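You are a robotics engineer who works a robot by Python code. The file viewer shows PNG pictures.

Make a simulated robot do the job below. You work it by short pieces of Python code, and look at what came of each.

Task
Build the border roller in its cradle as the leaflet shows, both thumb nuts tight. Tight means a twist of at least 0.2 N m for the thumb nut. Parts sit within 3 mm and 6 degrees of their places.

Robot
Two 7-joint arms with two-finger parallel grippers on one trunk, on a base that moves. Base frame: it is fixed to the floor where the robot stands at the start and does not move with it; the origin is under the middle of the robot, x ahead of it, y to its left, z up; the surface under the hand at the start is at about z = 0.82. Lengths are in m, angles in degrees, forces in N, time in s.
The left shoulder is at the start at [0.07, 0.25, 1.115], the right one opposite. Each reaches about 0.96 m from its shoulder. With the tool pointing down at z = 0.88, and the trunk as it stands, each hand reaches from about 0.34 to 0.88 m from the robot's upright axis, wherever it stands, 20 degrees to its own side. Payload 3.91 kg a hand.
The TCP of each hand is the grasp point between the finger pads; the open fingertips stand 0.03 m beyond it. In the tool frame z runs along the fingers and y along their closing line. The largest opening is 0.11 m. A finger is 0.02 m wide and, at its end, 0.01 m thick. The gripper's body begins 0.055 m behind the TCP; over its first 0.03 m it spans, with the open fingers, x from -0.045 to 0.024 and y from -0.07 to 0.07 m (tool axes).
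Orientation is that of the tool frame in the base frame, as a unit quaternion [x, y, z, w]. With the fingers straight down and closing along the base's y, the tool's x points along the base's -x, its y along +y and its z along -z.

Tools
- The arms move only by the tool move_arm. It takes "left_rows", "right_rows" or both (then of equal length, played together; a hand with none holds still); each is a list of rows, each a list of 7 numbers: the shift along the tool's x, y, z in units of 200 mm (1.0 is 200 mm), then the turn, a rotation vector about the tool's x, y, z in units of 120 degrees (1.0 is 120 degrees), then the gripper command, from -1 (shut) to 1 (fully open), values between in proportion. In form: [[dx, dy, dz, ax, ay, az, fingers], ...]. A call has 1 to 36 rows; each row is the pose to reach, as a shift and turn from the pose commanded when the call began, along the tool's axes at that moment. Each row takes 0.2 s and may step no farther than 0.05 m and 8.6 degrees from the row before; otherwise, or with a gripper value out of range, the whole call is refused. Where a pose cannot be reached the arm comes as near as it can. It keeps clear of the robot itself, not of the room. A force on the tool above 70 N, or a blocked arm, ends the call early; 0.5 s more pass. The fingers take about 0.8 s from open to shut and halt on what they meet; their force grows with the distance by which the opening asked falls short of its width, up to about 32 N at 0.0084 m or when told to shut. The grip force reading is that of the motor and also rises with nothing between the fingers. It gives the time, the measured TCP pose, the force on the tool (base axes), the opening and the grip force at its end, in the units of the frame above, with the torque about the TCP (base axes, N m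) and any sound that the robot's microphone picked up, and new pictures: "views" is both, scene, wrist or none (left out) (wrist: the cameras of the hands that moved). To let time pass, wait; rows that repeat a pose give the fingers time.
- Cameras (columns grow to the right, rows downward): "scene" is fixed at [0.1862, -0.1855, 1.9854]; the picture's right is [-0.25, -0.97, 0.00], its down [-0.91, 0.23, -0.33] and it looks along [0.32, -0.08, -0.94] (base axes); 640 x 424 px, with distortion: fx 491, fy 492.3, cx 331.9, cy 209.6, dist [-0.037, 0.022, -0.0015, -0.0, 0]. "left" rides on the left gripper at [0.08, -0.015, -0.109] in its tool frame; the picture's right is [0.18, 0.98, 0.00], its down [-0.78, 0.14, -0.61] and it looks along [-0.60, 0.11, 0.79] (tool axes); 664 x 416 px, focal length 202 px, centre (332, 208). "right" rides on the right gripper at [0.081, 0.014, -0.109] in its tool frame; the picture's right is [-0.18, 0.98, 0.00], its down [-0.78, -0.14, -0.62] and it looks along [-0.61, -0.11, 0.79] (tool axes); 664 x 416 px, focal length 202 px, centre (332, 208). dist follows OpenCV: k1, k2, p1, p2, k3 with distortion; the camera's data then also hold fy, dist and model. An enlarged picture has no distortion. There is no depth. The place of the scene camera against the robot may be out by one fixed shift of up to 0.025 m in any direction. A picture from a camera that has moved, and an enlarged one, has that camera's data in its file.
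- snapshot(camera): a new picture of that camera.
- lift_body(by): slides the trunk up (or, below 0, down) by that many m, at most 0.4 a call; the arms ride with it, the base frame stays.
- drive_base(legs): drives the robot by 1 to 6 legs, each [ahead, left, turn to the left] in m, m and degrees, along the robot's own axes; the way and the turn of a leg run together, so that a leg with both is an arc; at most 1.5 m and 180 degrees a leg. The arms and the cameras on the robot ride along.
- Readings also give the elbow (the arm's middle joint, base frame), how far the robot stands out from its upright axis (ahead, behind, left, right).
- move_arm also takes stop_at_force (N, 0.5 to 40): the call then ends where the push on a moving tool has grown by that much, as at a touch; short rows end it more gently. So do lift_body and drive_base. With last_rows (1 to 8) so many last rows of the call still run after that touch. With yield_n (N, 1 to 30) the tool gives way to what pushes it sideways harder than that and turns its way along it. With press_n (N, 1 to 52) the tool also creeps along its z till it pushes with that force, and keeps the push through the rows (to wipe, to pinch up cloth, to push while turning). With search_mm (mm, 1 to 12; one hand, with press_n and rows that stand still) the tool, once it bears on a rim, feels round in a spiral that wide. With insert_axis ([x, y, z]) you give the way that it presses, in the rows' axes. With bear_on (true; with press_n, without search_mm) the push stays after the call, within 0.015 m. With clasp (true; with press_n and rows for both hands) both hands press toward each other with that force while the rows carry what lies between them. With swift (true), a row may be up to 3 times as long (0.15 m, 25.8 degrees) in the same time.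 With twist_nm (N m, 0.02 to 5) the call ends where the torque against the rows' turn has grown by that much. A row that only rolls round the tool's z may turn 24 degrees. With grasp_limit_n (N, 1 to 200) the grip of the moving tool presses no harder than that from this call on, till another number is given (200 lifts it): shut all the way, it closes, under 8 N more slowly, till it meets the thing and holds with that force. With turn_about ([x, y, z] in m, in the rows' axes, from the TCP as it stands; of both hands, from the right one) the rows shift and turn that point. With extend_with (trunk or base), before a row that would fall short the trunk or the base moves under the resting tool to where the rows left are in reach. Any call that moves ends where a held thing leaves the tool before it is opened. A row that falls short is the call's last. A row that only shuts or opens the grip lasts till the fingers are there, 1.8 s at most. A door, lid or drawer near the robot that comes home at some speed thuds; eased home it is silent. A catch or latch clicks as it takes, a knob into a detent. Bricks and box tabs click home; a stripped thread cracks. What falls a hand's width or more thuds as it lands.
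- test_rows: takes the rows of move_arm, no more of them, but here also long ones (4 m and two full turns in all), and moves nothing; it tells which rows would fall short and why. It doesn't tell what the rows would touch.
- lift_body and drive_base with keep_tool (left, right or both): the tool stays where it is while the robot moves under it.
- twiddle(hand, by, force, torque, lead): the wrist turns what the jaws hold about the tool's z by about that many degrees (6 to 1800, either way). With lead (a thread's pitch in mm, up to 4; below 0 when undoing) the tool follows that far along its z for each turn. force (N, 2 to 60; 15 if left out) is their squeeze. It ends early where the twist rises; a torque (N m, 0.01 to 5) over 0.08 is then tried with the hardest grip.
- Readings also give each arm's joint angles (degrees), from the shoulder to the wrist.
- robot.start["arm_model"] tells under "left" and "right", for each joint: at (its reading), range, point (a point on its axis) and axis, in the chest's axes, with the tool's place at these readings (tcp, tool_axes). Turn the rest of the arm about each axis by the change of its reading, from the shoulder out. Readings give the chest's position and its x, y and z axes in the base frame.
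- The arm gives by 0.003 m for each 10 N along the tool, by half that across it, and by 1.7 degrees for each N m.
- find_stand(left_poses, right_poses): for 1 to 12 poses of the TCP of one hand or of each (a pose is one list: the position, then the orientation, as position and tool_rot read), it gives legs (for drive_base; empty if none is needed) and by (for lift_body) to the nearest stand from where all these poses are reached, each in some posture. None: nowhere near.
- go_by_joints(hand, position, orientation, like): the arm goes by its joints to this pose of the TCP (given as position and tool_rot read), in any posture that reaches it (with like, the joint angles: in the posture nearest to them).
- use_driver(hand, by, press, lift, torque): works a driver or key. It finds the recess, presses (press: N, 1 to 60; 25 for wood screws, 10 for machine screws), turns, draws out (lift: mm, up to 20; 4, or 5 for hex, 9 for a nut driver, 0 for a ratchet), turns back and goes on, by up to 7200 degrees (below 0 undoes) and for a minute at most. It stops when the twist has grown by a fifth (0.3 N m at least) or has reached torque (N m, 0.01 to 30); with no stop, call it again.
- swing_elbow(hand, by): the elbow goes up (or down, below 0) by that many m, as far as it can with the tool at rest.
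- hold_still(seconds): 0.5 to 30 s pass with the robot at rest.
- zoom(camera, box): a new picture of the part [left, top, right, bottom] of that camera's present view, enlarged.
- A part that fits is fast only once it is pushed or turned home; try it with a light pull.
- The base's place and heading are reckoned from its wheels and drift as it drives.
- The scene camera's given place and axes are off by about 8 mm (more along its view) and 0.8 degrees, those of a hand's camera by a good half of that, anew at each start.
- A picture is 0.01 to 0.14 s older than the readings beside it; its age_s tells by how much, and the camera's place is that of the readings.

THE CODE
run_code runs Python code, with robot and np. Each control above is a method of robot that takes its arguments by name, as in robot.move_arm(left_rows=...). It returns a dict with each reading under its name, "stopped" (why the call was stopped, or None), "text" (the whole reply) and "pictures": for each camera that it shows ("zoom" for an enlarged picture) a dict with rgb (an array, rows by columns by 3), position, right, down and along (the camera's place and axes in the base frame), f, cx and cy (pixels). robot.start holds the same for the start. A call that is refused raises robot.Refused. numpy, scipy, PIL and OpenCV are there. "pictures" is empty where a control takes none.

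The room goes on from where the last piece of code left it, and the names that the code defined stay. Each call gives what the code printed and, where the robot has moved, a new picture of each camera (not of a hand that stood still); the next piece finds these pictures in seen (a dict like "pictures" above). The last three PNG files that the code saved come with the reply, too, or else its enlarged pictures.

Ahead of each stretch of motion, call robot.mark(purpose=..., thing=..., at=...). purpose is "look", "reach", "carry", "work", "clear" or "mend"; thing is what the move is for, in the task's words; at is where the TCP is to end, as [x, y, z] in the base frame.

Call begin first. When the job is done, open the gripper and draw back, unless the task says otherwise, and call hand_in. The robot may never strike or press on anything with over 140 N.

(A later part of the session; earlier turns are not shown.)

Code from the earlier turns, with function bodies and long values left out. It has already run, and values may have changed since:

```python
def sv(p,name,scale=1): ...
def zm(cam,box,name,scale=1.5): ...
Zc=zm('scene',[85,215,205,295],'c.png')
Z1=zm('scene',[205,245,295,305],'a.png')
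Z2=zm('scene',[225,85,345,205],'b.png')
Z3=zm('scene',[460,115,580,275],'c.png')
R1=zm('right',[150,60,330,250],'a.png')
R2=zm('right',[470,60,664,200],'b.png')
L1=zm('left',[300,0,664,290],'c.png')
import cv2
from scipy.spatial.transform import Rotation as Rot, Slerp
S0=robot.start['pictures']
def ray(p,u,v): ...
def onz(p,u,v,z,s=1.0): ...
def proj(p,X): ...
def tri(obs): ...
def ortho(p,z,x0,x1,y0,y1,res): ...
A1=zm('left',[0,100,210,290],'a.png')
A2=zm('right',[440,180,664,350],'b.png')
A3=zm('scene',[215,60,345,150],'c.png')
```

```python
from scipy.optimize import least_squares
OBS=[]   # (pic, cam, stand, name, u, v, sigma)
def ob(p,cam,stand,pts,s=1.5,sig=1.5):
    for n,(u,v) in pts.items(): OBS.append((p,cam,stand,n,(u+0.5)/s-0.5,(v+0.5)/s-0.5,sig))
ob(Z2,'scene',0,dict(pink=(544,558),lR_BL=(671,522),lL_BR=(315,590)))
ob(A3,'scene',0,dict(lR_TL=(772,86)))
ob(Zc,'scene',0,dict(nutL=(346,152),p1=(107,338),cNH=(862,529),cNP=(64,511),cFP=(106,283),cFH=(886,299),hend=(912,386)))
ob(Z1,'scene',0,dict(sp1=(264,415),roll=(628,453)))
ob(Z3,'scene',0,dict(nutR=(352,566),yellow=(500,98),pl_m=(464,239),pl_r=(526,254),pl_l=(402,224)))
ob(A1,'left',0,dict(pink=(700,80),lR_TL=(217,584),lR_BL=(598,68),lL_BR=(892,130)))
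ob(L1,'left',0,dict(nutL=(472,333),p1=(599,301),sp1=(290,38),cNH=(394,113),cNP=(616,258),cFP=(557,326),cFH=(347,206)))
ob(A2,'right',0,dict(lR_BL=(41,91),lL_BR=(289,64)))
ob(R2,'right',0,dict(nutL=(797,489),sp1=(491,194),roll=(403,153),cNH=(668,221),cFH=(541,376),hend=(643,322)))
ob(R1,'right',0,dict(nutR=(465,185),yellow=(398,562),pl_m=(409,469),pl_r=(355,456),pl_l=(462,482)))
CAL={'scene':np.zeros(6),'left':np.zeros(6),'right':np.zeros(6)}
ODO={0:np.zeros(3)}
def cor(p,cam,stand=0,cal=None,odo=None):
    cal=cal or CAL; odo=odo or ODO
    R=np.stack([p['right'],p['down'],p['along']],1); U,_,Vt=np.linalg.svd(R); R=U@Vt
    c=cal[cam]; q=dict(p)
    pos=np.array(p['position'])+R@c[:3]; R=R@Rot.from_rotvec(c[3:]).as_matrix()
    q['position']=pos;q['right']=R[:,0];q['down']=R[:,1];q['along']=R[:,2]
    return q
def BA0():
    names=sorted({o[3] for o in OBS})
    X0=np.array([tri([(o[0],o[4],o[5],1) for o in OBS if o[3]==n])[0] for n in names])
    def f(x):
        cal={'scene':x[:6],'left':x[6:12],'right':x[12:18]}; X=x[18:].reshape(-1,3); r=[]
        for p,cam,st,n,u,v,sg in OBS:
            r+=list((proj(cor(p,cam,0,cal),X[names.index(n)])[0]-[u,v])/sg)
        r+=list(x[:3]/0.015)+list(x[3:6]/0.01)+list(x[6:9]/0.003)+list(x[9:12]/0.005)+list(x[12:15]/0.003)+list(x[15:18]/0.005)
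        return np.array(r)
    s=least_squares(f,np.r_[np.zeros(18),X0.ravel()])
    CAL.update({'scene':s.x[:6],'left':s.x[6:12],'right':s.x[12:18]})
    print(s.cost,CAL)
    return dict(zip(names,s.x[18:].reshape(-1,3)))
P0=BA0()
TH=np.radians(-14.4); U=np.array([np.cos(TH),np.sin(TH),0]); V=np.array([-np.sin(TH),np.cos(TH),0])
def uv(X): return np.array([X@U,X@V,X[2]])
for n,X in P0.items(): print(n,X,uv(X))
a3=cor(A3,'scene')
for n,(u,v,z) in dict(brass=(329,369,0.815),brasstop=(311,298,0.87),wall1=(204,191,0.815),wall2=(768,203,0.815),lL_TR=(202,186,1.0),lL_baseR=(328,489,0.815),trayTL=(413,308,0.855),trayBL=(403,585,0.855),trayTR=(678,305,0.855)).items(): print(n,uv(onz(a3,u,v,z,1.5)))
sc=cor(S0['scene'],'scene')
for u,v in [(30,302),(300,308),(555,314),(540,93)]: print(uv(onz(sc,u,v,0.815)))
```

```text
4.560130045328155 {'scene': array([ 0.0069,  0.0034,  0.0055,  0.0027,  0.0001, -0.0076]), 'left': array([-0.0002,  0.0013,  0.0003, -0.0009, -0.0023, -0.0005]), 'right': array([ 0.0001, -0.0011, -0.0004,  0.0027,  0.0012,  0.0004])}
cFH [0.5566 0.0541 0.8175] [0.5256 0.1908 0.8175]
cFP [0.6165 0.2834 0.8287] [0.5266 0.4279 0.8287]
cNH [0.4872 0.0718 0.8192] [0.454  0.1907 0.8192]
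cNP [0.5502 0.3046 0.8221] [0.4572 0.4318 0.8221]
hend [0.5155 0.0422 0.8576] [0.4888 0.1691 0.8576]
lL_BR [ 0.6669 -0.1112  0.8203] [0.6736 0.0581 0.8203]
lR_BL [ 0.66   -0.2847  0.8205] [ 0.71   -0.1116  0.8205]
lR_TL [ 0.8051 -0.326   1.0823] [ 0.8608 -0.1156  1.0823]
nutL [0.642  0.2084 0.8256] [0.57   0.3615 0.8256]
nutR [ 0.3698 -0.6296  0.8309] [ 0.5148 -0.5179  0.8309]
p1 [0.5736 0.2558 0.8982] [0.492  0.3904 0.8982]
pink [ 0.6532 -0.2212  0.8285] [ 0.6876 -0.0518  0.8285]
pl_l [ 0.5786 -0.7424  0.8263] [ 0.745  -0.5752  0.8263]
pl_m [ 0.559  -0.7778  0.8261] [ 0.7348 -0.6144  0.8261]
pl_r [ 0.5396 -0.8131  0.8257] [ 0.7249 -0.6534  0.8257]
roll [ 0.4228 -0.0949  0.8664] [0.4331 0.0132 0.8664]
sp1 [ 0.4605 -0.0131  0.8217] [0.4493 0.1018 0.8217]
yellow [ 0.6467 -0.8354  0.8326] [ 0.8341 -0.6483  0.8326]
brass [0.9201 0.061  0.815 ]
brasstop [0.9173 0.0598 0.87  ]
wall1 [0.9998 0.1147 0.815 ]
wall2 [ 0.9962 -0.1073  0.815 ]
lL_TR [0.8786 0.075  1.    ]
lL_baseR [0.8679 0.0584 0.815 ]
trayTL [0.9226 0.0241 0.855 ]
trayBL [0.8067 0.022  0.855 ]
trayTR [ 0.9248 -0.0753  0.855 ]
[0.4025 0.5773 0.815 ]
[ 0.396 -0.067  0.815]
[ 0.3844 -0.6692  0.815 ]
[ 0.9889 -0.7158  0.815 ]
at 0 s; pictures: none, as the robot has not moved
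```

```python
AM=robot.start['arm_model']
def fk(h,q):
    m=AM[h]; R=np.eye(3); t=np.zeros(3); pts=[]
    for i in range(7):
        p=np.array(m['point'][i]); a=np.array(m['axis'][i]); a=a/np.linalg.norm(a)
        pts.append(R@p+t)
        Ri=Rot.from_rotvec(a*np.radians(q[i]-m['at'][i])).as_matrix()
        t=R@(p-Ri@p)+t; R=R@Ri
    return R@np.array(m['tcp'])+t, R@np.array(m['tool_axes']).T, np.array(pts)
def Rdown(head,tilt=0):
    # head: heading (deg) of -tool x (camera trails it); tilt>0: the tool tip leans toward the heading
    return Rot.from_euler('z',head,degrees=True).as_matrix()@Rot.from_euler('y',-tilt,degrees=True).as_matrix()@np.diag([-1.,1,-1])
def ik(h,p,R,chest,q0=None,w=0.002):
    m=AM[h]; rg=np.array(m['range']); q0=np.array(m['at'] if q0 is None else q0,float)
    cp,cR=chest
    pl=cR.T@(p-cp); Rl=cR.T@R
    def f(q):
        a,b,_=fk(h,q); return np.r_[(a-pl)*100,Rot.from_matrix(b@Rl.T).as_rotvec()*30,(q-q0)*w]
    s=least_squares(f,np.clip(q0,rg[:,0]+3,rg[:,1]-3),bounds=(rg[:,0]+2,rg[:,1]-2))
    a,b,pts=fk(h,s.x)
    return s.x,np.linalg.norm(a-pl),np.degrees(np.linalg.norm(Rot.from_matrix(b@Rl.T).as_rotvec())),pts@cR.T+cp
def W(u,v,z): return u*U+v*V+np.array([0,0,z])
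T={'R yellow':('right',W(.834,-.648,.85),Rdown(-284)),'R yellow up':('right',W(.80,-.66,.93),Rdown(-284)),'R plate':('right',W(.73,-.635,.85),Rdown(-118)),'R green':('right',W(.577,-.614,.85),Rdown(-140)),
'R post1':('right',W(.492,.39,.86),Rdown(-104)),'R post1 up':('right',W(.492,.39,.96),Rdown(-104)),'R brass':('right',W(.92,.06,.865),Rdown(40,30)),'R brass2':('right',W(.92,.06,.865),Rdown(-140,-30)),
'R post3':('right',W(.492,.31,.93),Rdown(-104,-30)),
'L pink':('left',W(.688,-.052,.85),Rdown(30)),'L sp':('left',W(.449,.102,.85),Rdown(76)),'L roll':('left',W(.433,.013,.87),Rdown(76)),'L post1':('left',W(.492,.39,.86),Rdown(76)),'L post1up':('left',W(.492,.39,.96),Rdown(76))}
for (bx,by,bh) in [(0.07,-0.06,0),(0.09,-0.05,-5),(0.11,-0.04,-10)]:
    ch=(np.array([bx+0.01,by,1.114]),Rot.from_euler('z',bh,degrees=True).as_matrix())
    print('stand',bx,by,bh)
    for n,(h,p,R) in T.items():
        best=None
        for j7 in (-100,0,100):
            q0=np.array(AM[h]['at']); q0[:6]=[100,20,-75,70,-80,80]; q0[6]=j7
            r=ik(h,p,R,ch,q0)
            if best is None or r[1]+r[2]*0.003<best[1]+best[2]*0.003-1e-4: best=r
        print(' ',n,np.round(best[0]),round(best[1],4),round(best[2],1),'elbow uv',uv(best[3][3]))
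def pose7(p,R): return list(map(float,p))+list(map(float,Rot.from_matrix(R).as_quat()))
r=robot.find_stand(left_poses=[pose7(p,R) for n,(h,p,R) in T.items() if h=='left'],right_poses=[pose7(p,R) for n,(h,p,R) in T.items() if h=='right' and n!='R brass'])
print(r['text'])
```

```text
stand 0.07 -0.06 0
  R yellow [ 81.  67. -90.  43. -87.  82.  80.] 0.0 0.0 elbow uv [ 0.4754 -0.568   1.0889]
  R yellow up [ 89.  75. -88.  54. -91.  91.  83.] 0.0 0.0 elbow uv [ 0.4344 -0.5993  1.1142]
  R plate [ 82.  86. -93.  74. -88.  79. -73.] 0.0 0.0 elbow uv [ 0.3657 -0.6344  1.1074]
  R green [ 82. 107. -96. 104. -91.  76. -44.] 0.0 0.0 elbow uv [ 0.2202 -0.6624  1.1273]
  R post1 [ 81. -21. -90.  63. -99.  86.   8.] 0.0261 3.2 elbow uv [ 0.5288 -0.0153  1.06  ]
  R post1 up [ 95. -21. -90.  63. -85.  87.   8.] 0.0256 3.1 elbow uv [ 0.5315 -0.0145  1.1453]
  R brass [  97.   17. -123.   57.  -60.   39.  170.] 0.0 0.0 elbow uv [ 0.6167 -0.2623  1.1552]
  R brass2 [ 79.  21. -81.  57. -98.  58.  -5.] 0.0 0.0 elbow uv [ 0.6118 -0.2876  1.0452]
  R post3 [  73.   -2.  -76.   95. -115.   76.   17.] 0.0 0.0 elbow uv [ 0.5812 -0.1334  1.0048]
  L pink [ 86.  -6. -96.  69. -91.  83. -75.] 0.0 0.0 elbow uv [0.4917 0.2591 1.0851]
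  L sp [  80.   27.  -94.  127. -102.   89.   -4.] 0.0 0.0 elbow uv [0.4027 0.4695 1.0517]
  L roll [ 85.  12. -95. 123. -98.  88.   8.] 0.0 0.0 elbow uv [0.4591 0.3823 1.0763]
  L post1 [ 83.  64. -92. 117. -96.  84. -50.] 0.0 0.0 elbow uv [0.1956 0.6088 1.0903]
  L post1up [ 93.  64. -88. 118. -87.  94. -50.] 0.0 0.0 elbow uv [0.1945 0.6097 1.1253]
stand 0.09 -0.05 -5
  R yellow [ 82.  61. -89.  41. -88.  83.  79.] 0.0 0.0 elbow uv [ 0.4771 -0.5591  1.0855]
  R yellow up [ 89.  69. -88.  52. -91.  91.  82.] 0.0 0.0 elbow uv [ 0.4358 -0.5918  1.1144]
  R plate [ 82.  80. -92.  73. -88.  80. -74.] 0.0 0.0 elbow uv [ 0.3649 -0.6288  1.1025]
  R green [ 82. 102. -95. 103. -91.  77. -44.] 0.0 0.0 elbow uv [ 0.2186 -0.658   1.1226]
  R post1 [  80.  -21.  -90.   70. -100.   85.   10.] 0.0441 5.3 elbow uv [ 0.5449 -0.039   1.0529]
  R post1 up [ 95. -21. -90.  70. -85.  85.  10.] 0.0439 5.3 elbow uv [ 0.5485 -0.0382  1.1486]
  R brass [  96.   13. -120.   56.  -63.   40.  170.] 0.0 0.0 elbow uv [ 0.6142 -0.2633  1.148 ]
  R brass2 [ 79.  16. -82.  56. -98.  58.  -6.] 0.0 0.0 elbow uv [ 0.6085 -0.2844  1.0443]
  R post3 [  73.   -6.  -78.   95. -114.   76.   17.] 0.0 0.0 elbow uv [ 0.5795 -0.1337  1.0041]
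  L pink [ 86.  -0. -97.  77. -92.  83. -68.] 0.0 0.0 elbow uv [0.5305 0.2803 1.0862]
  L sp [  78.   30.  -93.  132. -103.   90.    3.] 0.0 0.0 elbow uv [0.4483 0.4726 1.042 ]
  L roll [ 83.  14. -94. 128. -99.  89.  15.] 0.0 0.0 elbow uv [0.5056 0.3763 1.0679]
  L post1 [ 82.  72. -92. 124. -97.  84. -46.] 0.0 0.0 elbow uv [0.2114 0.628  1.094 ]
  L post1up [ 92.  72. -87. 125. -86.  94. -46.] 0.0 0.0 elbow uv [0.2101 0.6287 1.1209]
stand 0.11 -0.04 -10
  R yellow [ 82.  55. -89.  37. -89.  83.  77.] 0.0 0.0 elbow uv [ 0.4802 -0.5462  1.0825]
  R yellow up [ 89.  63. -88.  49. -91.  91.  80.] 0.0 0.0 elbow uv [ 0.4378 -0.5815  1.1148]
  R plate [ 82.  75. -91.  71. -89.  81. -75.] 0.0 0.0 elbow uv [ 0.3644 -0.6209  1.098 ]
  R green [ 82.  96. -94. 101. -91.  78. -45.] 0.0 0.0 elbow uv [ 0.2167 -0.6517  1.1177]
  R post1 [  79.  -21.  -90.   76. -102.   84.   11.] 0.0619 7.4 elbow uv [ 0.5571 -0.0624  1.0435]
  R post1 up [ 96. -21. -90.  77. -85.  82.  12.] 0.0621 7.4 elbow uv [ 0.562  -0.0618  1.1526]
  R brass [  94.    9. -116.   56.  -66.   42.  170.] 0.0 0.0 elbow uv [ 0.6109 -0.2647  1.1375]
  R brass2 [ 79.  11. -82.  56. -98.  59.  -7.] 0.0 0.0 elbow uv [ 0.6043 -0.2804  1.0439]
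  R post3 [  73.  -10.  -79.   96. -114.   76.   16.] 0.0 0.0 elbow uv [ 0.5777 -0.134   1.0036]
  L pink [ 86.   5. -96.  84. -93.  83. -61.] 0.0 0.0 elbow uv [0.5694 0.296  1.0864]
  L sp [  76.   32.  -92.  137. -105.   92.   11.] 0.0 0.0 elbow uv [0.4955 0.4696 1.0312]
  L roll [  82.   15.  -94.  131. -100.   91.   22.] 0.0 0.0 elbow uv [0.552  0.364  1.0588]
  L post1 [ 81.  81. -93. 131. -98.  83. -43.] 0.0 0.0 elbow uv [0.2267 0.6439 1.1001]
  L post1up [ 92.  81. -85. 132. -85.  95. -43.] 0.0 0.0 elbow uv [0.2245 0.6444 1.1178]
legs: [[0.225, -0.15, 0.0], [0.0, 0.0, 30.0]]
by: 0.1
at 0 s; pictures: scene
```

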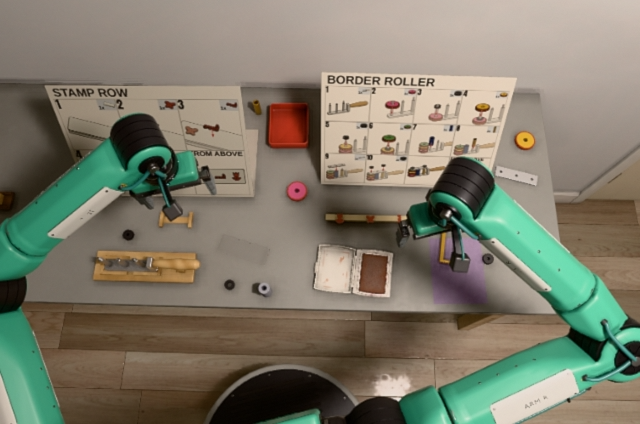

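```python
T.pop('R brass',None)
for (bx,by,bh) in [(0.07,-0.06,10),(0.08,-0.08,14),(0.10,-0.08,14),(0.09,-0.10,18)]:
    ch=(np.array([bx+0.01,by,1.114]),Rot.from_euler('z',bh,degrees=True).as_matrix())
    print('stand',bx,by,bh)
    for n,(h,p,R) in T.items():
        best=None
        for j7 in (-100,0,100):
            q0=np.array(AM[h]['at']); q0[:6]=[100,20,-75,70,-80,80]; q0[6]=j7
            r=ik(h,p,R,ch,q0)
            if best is None or r[1]+r[2]*0.003<best[1]+best[2]*0.003-1e-4: best=r
        print(' ',n,np.round(best[0]),round(best[1],4),round(best[2],1),'elbow uv',uv(best[3][3]))
ST=robot.start
def cur(h,st=None):
    st=st or ST
    return np.array(st[h+'_position']),Rot.from_quat(st[h+'_tool_rot']).as_matrix()
def row(p0,R0,p,R,g):
    return list(map(float,R0.T@(p-p0)/0.2))+list(map(float,np.degrees(Rot.from_matrix(R0.T@R).as_rotvec())/120))+[float(g)]
```

```text
stand 0.07 -0.06 10
  R yellow [ -63.  130.  -38.   50. -162.  -59. -134.] 0.0 0.0 elbow uv [ 0.5921 -0.4287  1.2153]
  R yellow up [ -49.  134.  -50.   59. -162.  -61. -137.] 0.0 0.0 elbow uv [ 0.5683 -0.4212  1.2832]
  R plate [ 82. 101. -96.  78. -86.  77. -75.] 0.0 0.0 elbow uv [ 0.3688 -0.6208  1.1211]
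  R green [ 82. 122. -98. 105. -90.  74. -48.] 0.0 0.0 elbow uv [ 0.2208 -0.6351  1.1395]
  R post1 [ 87. -14. -96.  64. -91.  84.  13.] 0.0 0.0 elbow uv [0.5553 0.0272 1.0906]
  R post1 up [ 98. -14. -95.  65. -80.  87.  12.] 0.0 0.0 elbow uv [0.554  0.025  1.1655]
  R brass2 [  76.   38.  -78.   70. -102.   59.    2.] 0.0 0.0 elbow uv [ 0.641  -0.3125  1.0386]
  R post3 [  70.    8.  -72.  103. -118.   81.   22.] 0.0 0.0 elbow uv [ 0.6141 -0.1171  0.9837]
  L pink [ 85. -20. -97.  56. -91.  83. -83.] 0.0 0.0 elbow uv [0.4479 0.227  1.0828]
  L sp [  82.   16.  -95.  119. -100.   87.  -10.] 0.0 0.0 elbow uv [0.3625 0.4617 1.0616]
  L roll [ 86.   3. -96. 117. -96.  86.   0.] 0.0 0.0 elbow uv [0.4134 0.382  1.0888]
  L post1 [ 85.  48. -93. 109. -96.  84. -53.] 0.0 0.0 elbow uv [0.185  0.5941 1.0874]
  L post1up [ 94.  49. -90. 110. -86.  92. -53.] 0.0 0.0 elbow uv [0.1836 0.595  1.1354]
stand 0.08 -0.08 14
  R yellow [ -54.  128.  -45.   60. -162.  -54. -136.] 0.0 0.0 elbow uv [ 0.6127 -0.4306  1.2426]
  R yellow up [ -41.  133.  -57.   67. -162.  -57. -140.] 0.0 0.0 elbow uv [ 0.5858 -0.4216  1.3061]
  R plate [ 82. 109. -97.  84. -86.  76. -74.] 0.0 0.0 elbow uv [ 0.37   -0.6327  1.1273]
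  R green [  82.  130. -100.  109.  -90.   73.  -48.] 0.0 0.0 elbow uv [ 0.2226 -0.6365  1.1456]
  R post1 [ 86. -12. -96.  66. -91.  84.  16.] 0.0 0.0 elbow uv [0.5752 0.0312 1.0903]
  R post1 up [ 98. -12. -95.  66. -80.  87.  15.] 0.0 0.0 elbow uv [0.5738 0.029  1.1665]
  R brass2 [  73.   43.  -76.   77. -106.   60.    7.] 0.0 0.0 elbow uv [ 0.6656 -0.3297  1.034 ]
  R post3 [  68.    9.  -70.  105. -121.   83.   25.] 0.0 0.0 elbow uv [ 0.633  -0.1062  0.9745]
  L pink [ 80. -21. -90.  59. -99.  88. -84.] 0.002 0.2 elbow uv [0.4404 0.2271 1.054 ]
  L sp [  83.   15.  -96.  120. -100.   87.  -13.] 0.0 0.0 elbow uv [0.3462 0.4574 1.0625]
  L roll [ 87.   2. -96. 118. -96.  86.  -2.] 0.0 0.0 elbow uv [0.4008 0.3811 1.0891]
  L post1 [ 85.  46. -94. 107. -95.  84. -56.] 0.0 0.0 elbow uv [0.1739 0.5764 1.0879]
  L post1up [ 94.  46. -90. 108. -86.  92. -56.] 0.0 0.0 elbow uv [0.1724 0.5771 1.1369]
stand 0.1 -0.08 14
  R yellow [ -51.  128.  -48.   64. -162.  -52. -138.] 0.0 0.0 elbow uv [ 0.6252 -0.4292  1.2542]
  R yellow up [ -39.  134.  -60.   70. -162.  -55. -141.] 0.0 0.0 elbow uv [ 0.5973 -0.4193  1.3157]
  R plate [ 82. 112. -98.  86. -86.  76. -74.] 0.0 0.0 elbow uv [ 0.3705 -0.6314  1.1293]
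  R green [  82.  133. -100.  111.  -90.   73.  -49.] 0.0 0.0 elbow uv [ 0.2228 -0.628   1.1478]
  R post1 [ 87. -12. -96.  69. -91.  84.  19.] 0.0 0.0 elbow uv [0.5945 0.0363 1.0913]
  R post1 up [ 99. -12. -96.  69. -79.  86.  18.] 0.0 0.0 elbow uv [0.5921 0.0339 1.1721]
  R brass2 [  72.   45.  -74.   82. -108.   61.   10.] 0.0 0.0 elbow uv [ 0.6804 -0.3387  1.0288]
  R post3 [  67.    8.  -70.  107. -123.   85.   27.] 0.0 0.0 elbow uv [ 0.6461 -0.0961  0.9643]
  L pink [ 86. -20. -98.  63. -91.  83. -80.] 0.0 0.0 elbow uv [0.4628 0.2387 1.0858]
  L sp [  82.   15.  -96.  123. -101.   88.  -10.] 0.0 0.0 elbow uv [0.3647 0.4624 1.0578]
  L roll [ 86.   1. -97. 120. -96.  86.   2.] 0.0 0.0 elbow uv [0.4218 0.3825 1.0861]
  L post1 [ 85.  48. -93. 111. -96.  85. -54.] 0.0 0.0 elbow uv [0.1795 0.5857 1.0872]
  L post1up [ 94.  48. -90. 111. -86.  92. -54.] 0.0 0.0 elbow uv [0.178  0.5864 1.1363]
stand 0.09 -0.1 18
  R yellow [ -46.  127.  -53.   67. -162.  -50. -138.] 0.0 0.0 elbow uv [ 0.6313 -0.4337  1.2643]
  R yellow up [ -34.  133.  -65.   74. -162.  -53. -142.] 0.0 0.0 elbow uv [ 0.6021 -0.423   1.3249]
  R plate [ 83. 117. -98.  89. -86.  75. -72.] 0.0 0.0 elbow uv [ 0.3714 -0.6415  1.1327]
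  R green [  82.  138. -101.  113.  -91.   72.  -48.] 0.0 0.0 elbow uv [ 0.2244 -0.6354  1.1518]
  R post1 [ 86. -10. -96.  67. -91.  84.  19.] 0.0 0.0 elbow uv [0.5938 0.036  1.0899]
  R post1 up [ 98.  -9. -95.  68. -80.  87.  18.] 0.0 0.0 elbow uv [0.5923 0.0337 1.1673]
  R brass2 [  71.   48.  -74.   82. -108.   61.   12.] 0.0 0.0 elbow uv [ 0.69   -0.344   1.0321]
  R post3 [  67.   10.  -69.  106. -123.   85.   28.] 0.0 0.0 elbow uv [ 0.6503 -0.0948  0.9661]
  L pink [  80.  -21.  -90.   63. -100.   88.  -84.] 0.0078 0.9 elbow uv [0.4341 0.2325 1.0504]
  L sp [  83.   14.  -96.  120. -100.   87.  -16.] 0.0 0.0 elbow uv [0.3288 0.4518 1.0636]
  L roll [ 87.   1. -97. 119. -96.  86.  -4.] 0.0 0.0 elbow uv [0.3868 0.3795 1.0894]
  L post1 [ 85.  43. -94. 105. -95.  84. -60.] 0.0 0.0 elbow uv [0.1635 0.5571 1.0884]
  L post1up [ 94.  43. -91. 105. -86.  92. -60.] 0.0 0.0 elbow uv [0.1618 0.5577 1.1382]
at 0 s; pictures: none, as the robot has not moved
```

```python
def eq(p,R,b):
    Rz=Rot.from_euler('z',0.3-b[2],degrees=True).as_matrix()
    return Rz@(p-np.array([b[0],b[1],0]))+np.array([-0.0059,0,0]),Rz@R
b=(0.08,-0.06,9)
def test(h,ws,b=None,st=None):
    p0,R0=cur(h,st)
    rows=[row(p0,R0,*(eq(p,R,b) if b else (p,R)),1) for p,R in ws]
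    return robot.test_rows(**{h+'_rows':rows})['text']
print(test('right',[(W(.6,-.3,1.0),Rdown(-90)),(W(.688,-.052,.85),Rdown(-104)),(W(.492,.39,.96),Rdown(-104)),(W(.492,.39,.86),Rdown(-104))],b))
print(test('right',[(W(.6,-.5,1.0),Rdown(-90)),(W(.73,-.635,.85),Rdown(-118)),(W(.834,-.648,.9),Rdown(-200)),(W(.834,-.648,.85),Rdown(-250))],b))
print(test('left',[(W(.5,.2,1.0),Rdown(60)),(W(.449,.102,.85),Rdown(76)),(W(.433,.013,.87),Rdown(76)),(W(.688,-.052,.85),Rdown(50)),(W(.492,.39,.86),Rdown(76))],b))
```

```text
right hand would fall short: row 3, 4 (row 3: the arm would meet the other arm; short by 0.327 m and 0.0 degrees; another posture of the arm reaches the last pose; with extend_with the robot looks for a place from which the rows are in reach)
right hand would fall short: row 1, 2, 3, 4 (row 1: joint 1, 6 at its end (1 is at the shoulder); short by 0.215 m and 81.0 degrees; another posture of the arm reaches the last pose; with extend_with the robot looks for a place from which the rows are in reach)
every row is in reach
at 0 s; pictures: scene
```

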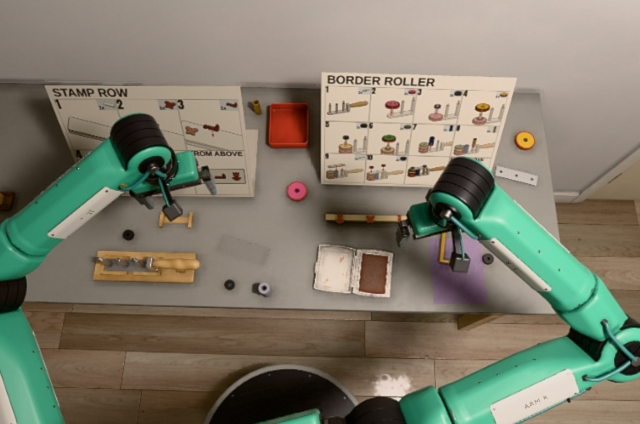

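```python
print(uv(np.array([0.535,-0.425,1.145])))
print(test('right',[(W(.62,-.3,1.0),Rdown(-30)),(W(.6,-.5,1.0),Rdown(-90)),(W(.73,-.635,.85),Rdown(-118)),(W(.834,-.648,.9),Rdown(-200)),(W(.834,-.648,.85),Rdown(-250))],b))
print(test('right',[(W(.6,-.3,1.0),Rdown(-90)),(W(.6,-.5,1.0),Rdown(-110)),(W(.73,-.635,.85),Rdown(-118)),(W(.834,-.648,.9),Rdown(-200)),(W(.834,-.648,.85),Rdown(-250)),(W(.834,-.648,.85),Rdown(-284))],b))
print(test('right',[(W(.6,-.3,1.0),Rdown(-90)),(W(.577,-.614,.95),Rdown(-110)),(W(.577,-.614,.85),Rdown(-118)),(W(.515,-.518,.85),Rdown(-118))],b))
```

```text
[ 0.6239 -0.2786  1.145 ]
right hand would fall short: row 4, 5 (row 4: joint 7 at its end (1 is at the shoulder); short by 0.077 m and 183.0 degrees; another posture of the arm reaches the last pose; with extend_with the robot looks for a place from which the rows are in reach)
right hand would fall short: row 4, 5, 6 (row 4: joint 7 at its end (1 is at the shoulder); short by 0.077 m and 183.0 degrees; another posture of the arm reaches the last pose; with extend_with the robot looks for a place from which the rows are in reach)
every row is in reach
at 0 s; pictures: scene
```

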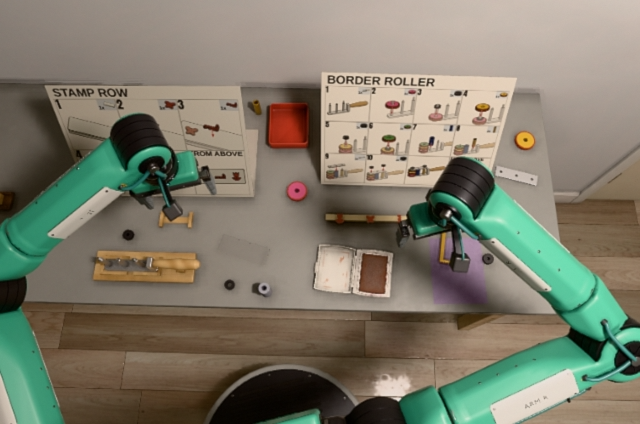

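```python
robot.mark(purpose='reach',thing='pink wheel',at=[0.655,0.034,1.128])
ST=robot.drive_base(legs=[[0.083,-0.063,8.7]])
print(ST['text'])
```

```text
time_s: 1.8
left_position: [0.6578, 0.0345, 1.131]
left_tool_rot: [-0.076, 0.997, 0.001, -0.001]
left_contact_force: [0.2, -0.1, 0.5]
left_moment: [-0.02, -0.01, 0.01]
left_width: 0.1101
left_grip_force: 0.1
left_joint angles: [99.2, 14.0, -71.3, 84.6, -82.7, 111.4, -106.6]
left_elbow: [0.4896, 0.3382, 1.1865]
right_position: [0.5354, -0.4248, 1.1457]
right_tool_rot: [-0.077, 0.997, 0.001, -0.001]
right_contact_force: [0.5, 0.2, 0.4]
right_moment: [0.0, 0.0, -0.01]
right_width: 0.1102
right_grip_force: 0.1
right_joint angles: [136.5, 81.1, -102.2, 119.2, -65.9, 115.4, -137.2]
right_elbow: [0.3126, -0.6713, 1.1709]
trunk travel left (down, up): [-0.55, 0.39]
robot x, y, heading: [0.0883, -0.0564, 8.9]
stands out: [0.626, 0.29, 0.405, 0.718]
chest position: [0.0904, -0.0578, 1.1156]
chest axes: [[0.9883, 0.1525, -0.003], [-0.1525, 0.9883, 0.0014], [0.0032, -0.0009, 1.0]]
at 2 s; pictures: scene, right, left
```

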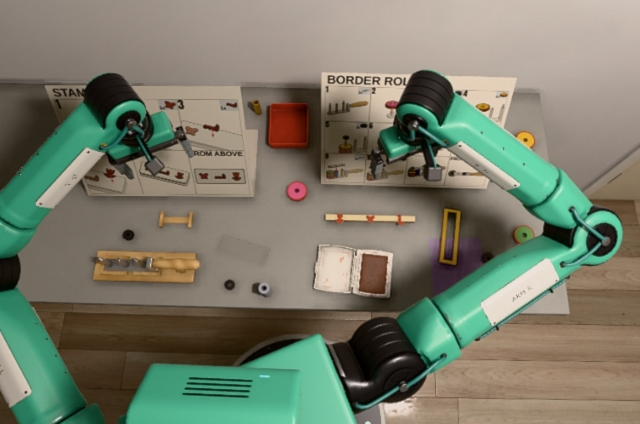

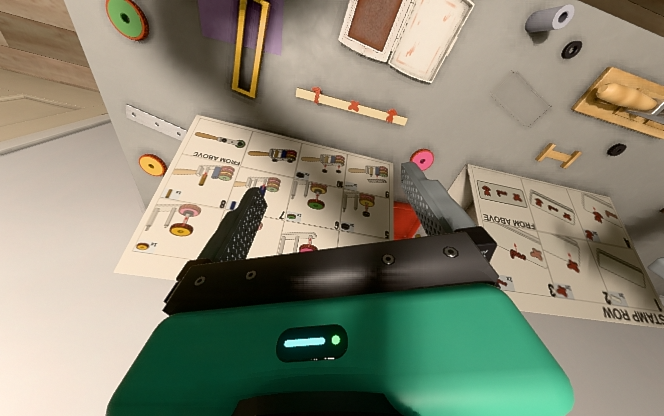

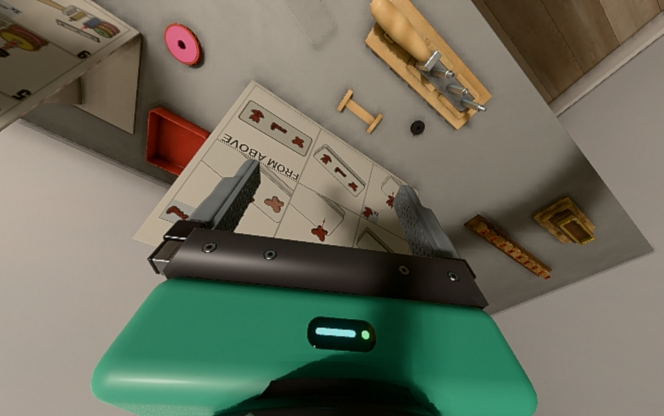

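```python
S1=seen
B1=zm('left',[10,10,250,200],'a.png')
B2=zm('left',[410,130,664,330],'b.png')
B3=zm('right',[90,0,330,200],'c.png')
```

```text
at 2 s; pictures: a.png, b.png, c.png
```

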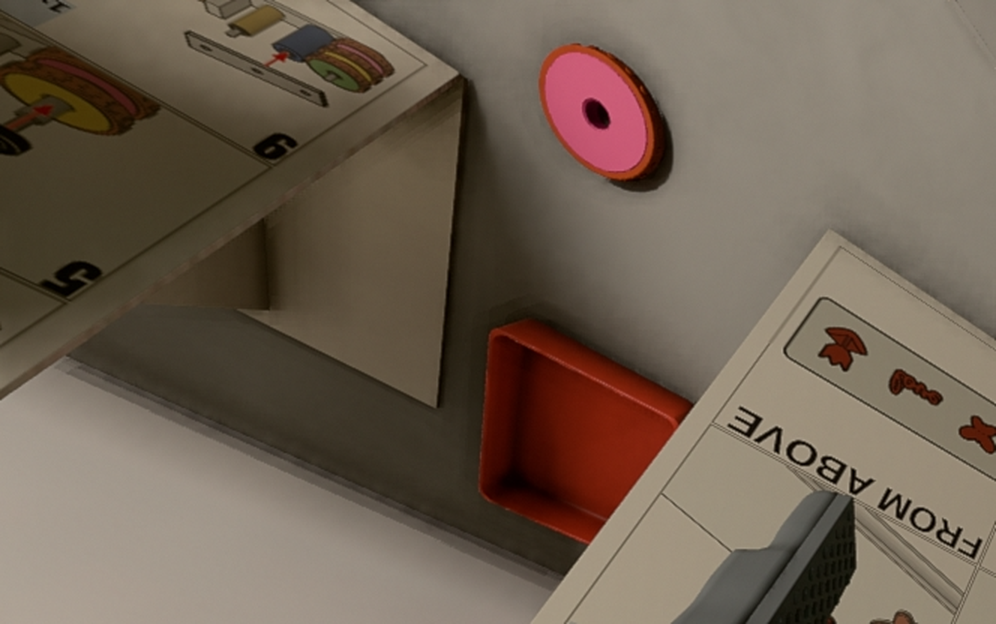

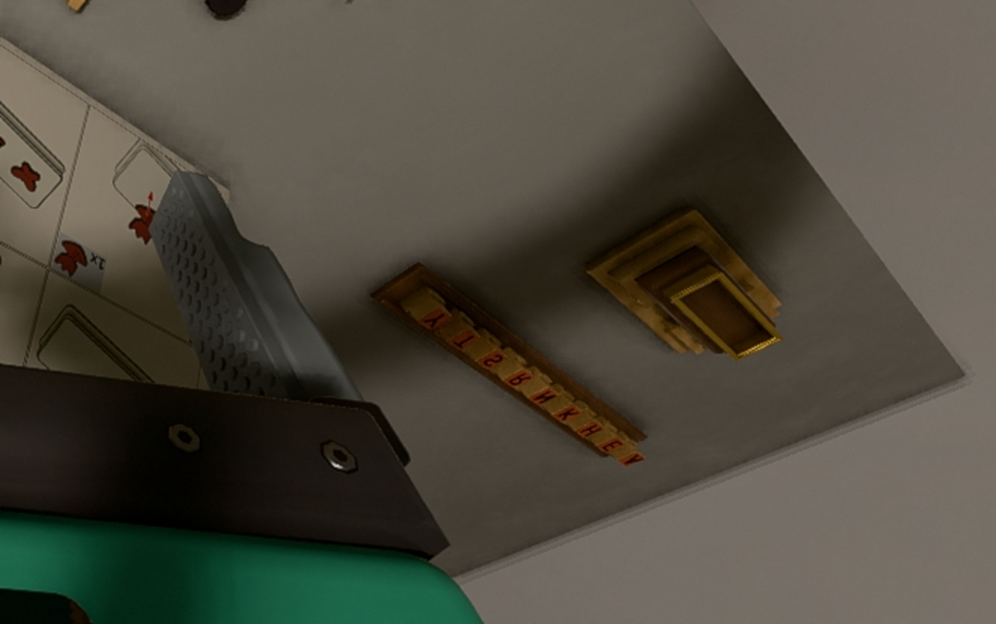

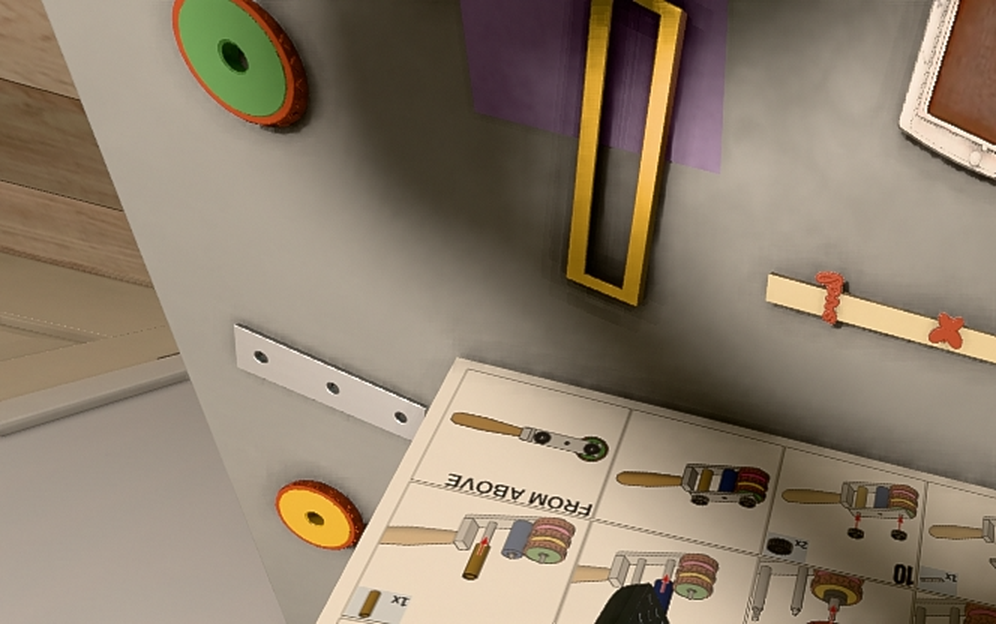

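```python
from scipy.interpolate import PchipInterpolator
CMD={h:cur(h) for h in ('left','right')}
GR={'left':1.0,'right':1.0}
def gw(w): return float(np.clip(w/0.055-1,-1,1))
def plan(h,wps,vmax=0.04,wmax=7.0,nmin=3):
    # wps: list of (p,R,g) ; smooth path through them, eased at both ends
    p0,R0=CMD[h]; Ps=[p0]+[np.array(w[0],float) for w in wps]; Rs=[R0]+[w[1] for w in wps]; Gs=[GR[h]]+[w[2] for w in wps]
    d=[max(np.linalg.norm(Ps[i+1]-Ps[i])/vmax,np.degrees(Rot.from_matrix(Rs[i].T@Rs[i+1]).magnitude())/wmax,1e-3) for i in range(len(wps))]
    s=np.r_[0,np.cumsum(d)]
    fp=PchipInterpolator(s,np.array(Ps)); sl=Slerp(s,Rot.from_matrix(np.array(Rs)))
    n=max(nmin,int(np.ceil(s[-1]+1.5)))
    while True:
        a=min(0.5,2.0/n); t=np.arange(1,n+1)/n
        e=np.where(t<a,t*t/(2*a),np.where(t>1-a,1-a-(1-t)**2/(2*a),t-a/2))/(1-a)
        ss=np.clip(e*s[-1],0,s[-1]); P=fp(ss); RR=sl(ss).as_matrix(); G=np.interp(ss,s,Gs)
        dp=np.linalg.norm(np.diff(np.vstack([p0,P]),axis=0),axis=1).max()
        Rall=np.concatenate([[R0],RR]); dr=max(np.degrees(Rot.from_matrix(Rall[i].T@Rall[i+1]).magnitude()) for i in range(n))
        if dp<=min(0.049,vmax*1.22) and dr<=min(8.4,wmax*1.2): break
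        n+=1
    return [(P[i],RR[i],G[i]) for i in range(n)]
def rows_of(h,seq):
    p0,R0=CMD[h]; return [row(p0,R0,p,R,g) for p,R,g in seq]
def report(h,r):
    p,R=cur(h,r); pc,Rc=CMD[h]
    print(h,'t',r['time_s'],'stop',r['stopped'],'| uvz',uv(p),'res mm',np.round((uv(p)-uv(pc))*1000,1),'deg',np.round(np.degrees(Rot.from_matrix(R@Rc.T).as_rotvec()),2),'F uvz',np.round(uv(np.array(r[h+'_contact_force'])),1),'M',r[h+'_moment'],'w',r[h+'_width'],'gf',r[h+'_grip_force'],'q',r[h+'_joint angles'])
    extra=[l for l in r['text'].split('\n') if not l.startswith(('left_','right_','time_s','trunk','robot x','stands','chest'))]
    if extra: print('   ',extra)
LOG=[]
def play(seqs,**kw):
    global ST
    n=max(len(s) for s in seqs.values())
    seqs={h:list(s)+[s[-1]]*(n-len(s)) for h,s in seqs.items()}
    k=int(np.ceil(n/36)); m=int(np.ceil(n/k))
    for i in range(0,n,m):
        r=robot.move_arm(**{h+'_rows':rows_of(h,s[i:i+m]) for h,s in seqs.items()},**kw); ST=r
        for h,s in seqs.items():
            p,R,g=s[i:i+m][-1]; GR[h]=g
            CMD[h]=(np.array(p),R) if not r['stopped'] else (cur(h,r)[0],R if np.degrees(Rot.from_matrix(cur(h,r)[1].T@R).magnitude())<1.5 else cur(h,r)[1])
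            report(h,r); LOG.append((h,CMD[h],cur(h,r)))
        if r['stopped']: break
    return r
def check(h,seq):
    idx=np.unique(np.linspace(0,len(seq)-1,min(len(seq),36)).round().astype(int))
    return robot.test_rows(**{h+'_rows':rows_of(h,[seq[i] for i in idx])})['text']
def go(h,wps,vmax=0.04,wmax=7.0,nmin=3,**kw):
    seq=plan(h,wps,vmax,wmax,nmin); t=check(h,seq)
    if 'every row is in reach' not in t: print('NOT RUN',t); return None
    return play({h:seq},**kw)
HL=75.6; HR=-104.4
tgt=W(0.688,-0.052,0.945)
robot.mark(purpose='reach',thing='pink wheel',at=list(tgt))
go('left',[(W(0.66,0.03,1.03),Rdown(50),0.7),(tgt,Rdown(HL),gw(0.078))])
```

```text
left t 5.4 stop None | uvz [ 0.691  -0.0514  0.9425] res mm [ 3.   0.6 -2.5] deg [0.   0.   0.02] F uvz [ 0.2  0.6 -0.6] M [0.01, 0.02, -0.04] w 0.0783 gf 0.1 q [94.8, -17.1, -93.1, 62.6, -84.0, 88.0, -33.7]
    ["left joints allow a turn about the tool's z of: [130.0, -210.0]"]
at 5 s; pictures: scene, left
```

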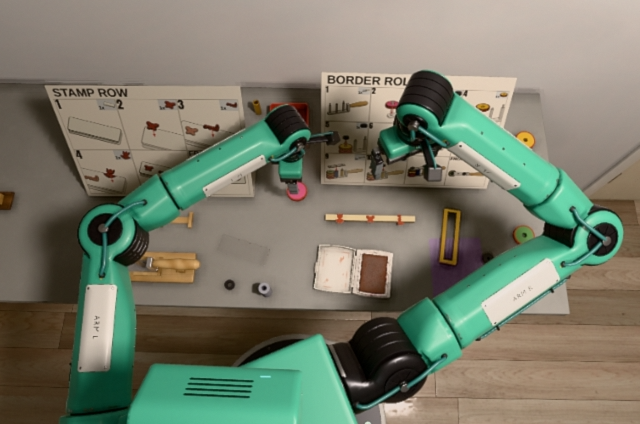

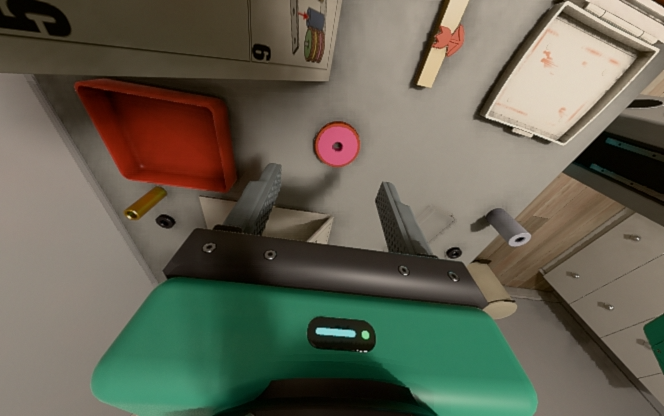

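```python
S2=seen
C1=zm('left',[100,165,220,265],'a.png')
C2=zm('left',[282,110,392,180],'b.png')
C3=zm('left',[420,180,560,280],'c.png')
for p in (C1,C2,C3,S2['left']): print(p['position'],p['along'],p['f'],p['cx'],p['cy'])
r=robot.snapshot(camera='left'); print(r['text']); print(r['pictures']['left']['position'])
```

```text
[ 0.651  -0.3032  1.0519] [ 0.045   0.6146 -0.7876] 838.6 1047.5 178.9
[ 0.651  -0.3032  1.0519] [ 0.045   0.6146 -0.7876] 1198.0 302.3 582.4
[ 0.651  -0.3032  1.0519] [ 0.045   0.6146 -0.7876] 838.6 -325.3 116.5
[ 0.651  -0.3032  1.0519] [ 0.045   0.6146 -0.7876] 201.6 332.0 208.0
taken
[ 0.651  -0.3032  1.0519]
at 5 s; pictures: a.png, b.png, c.png
```

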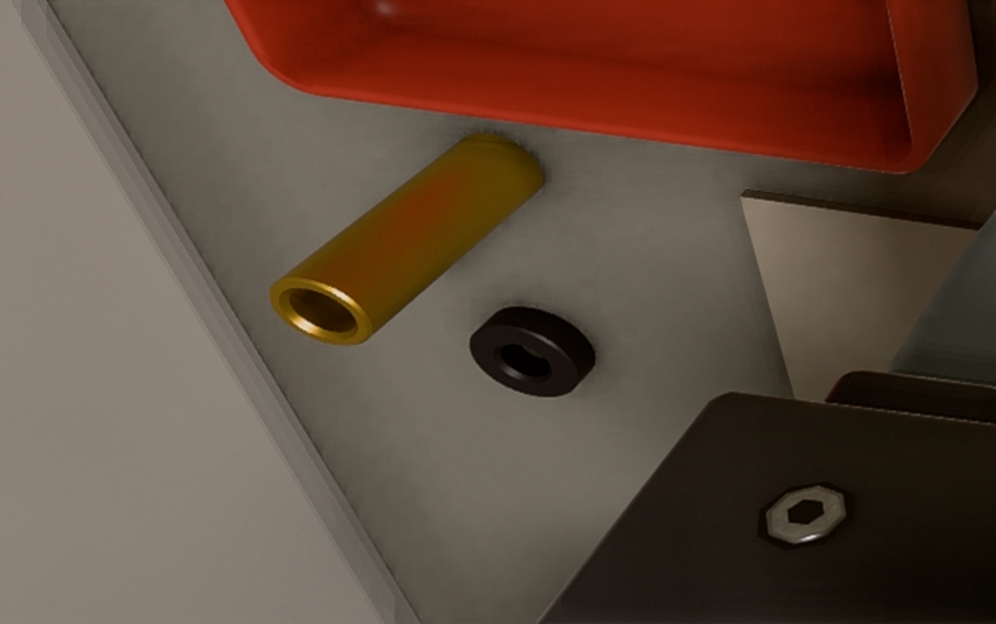

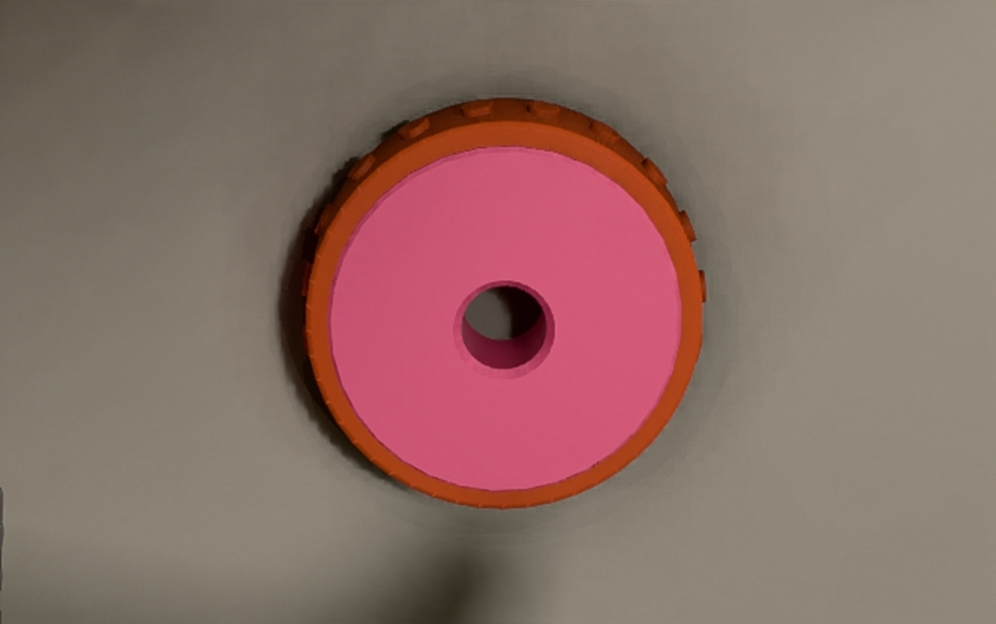

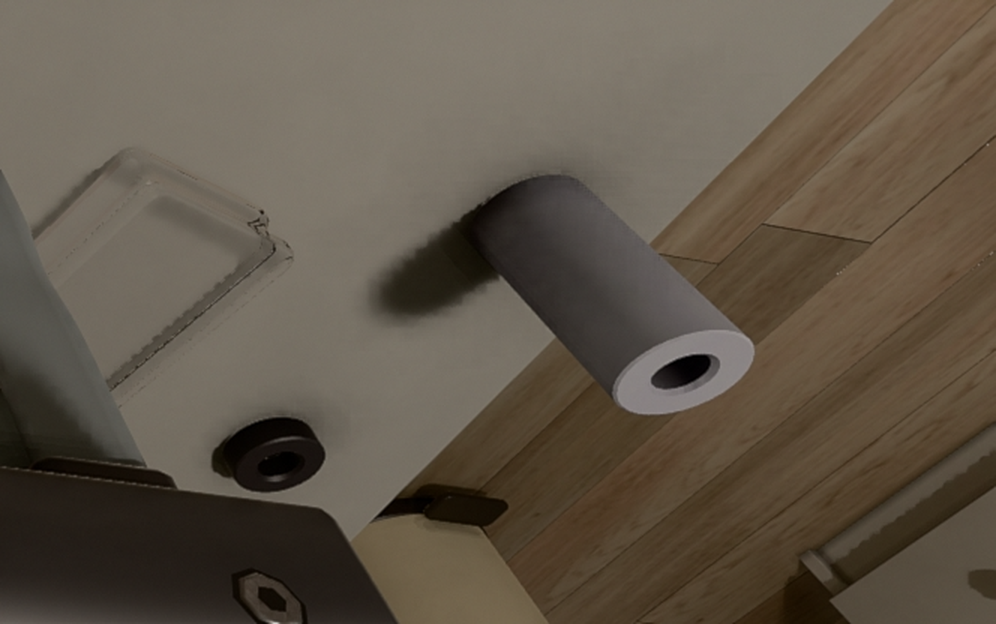

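```python
D1=zm('right',[490,0,664,180],'a.png')
D2=zm('right',[380,130,520,220],'b.png')
D3=zm('scene',[40,75,270,205],'c.png')
```

```text
at 5 s; pictures: a.png, b.png, c.png
```

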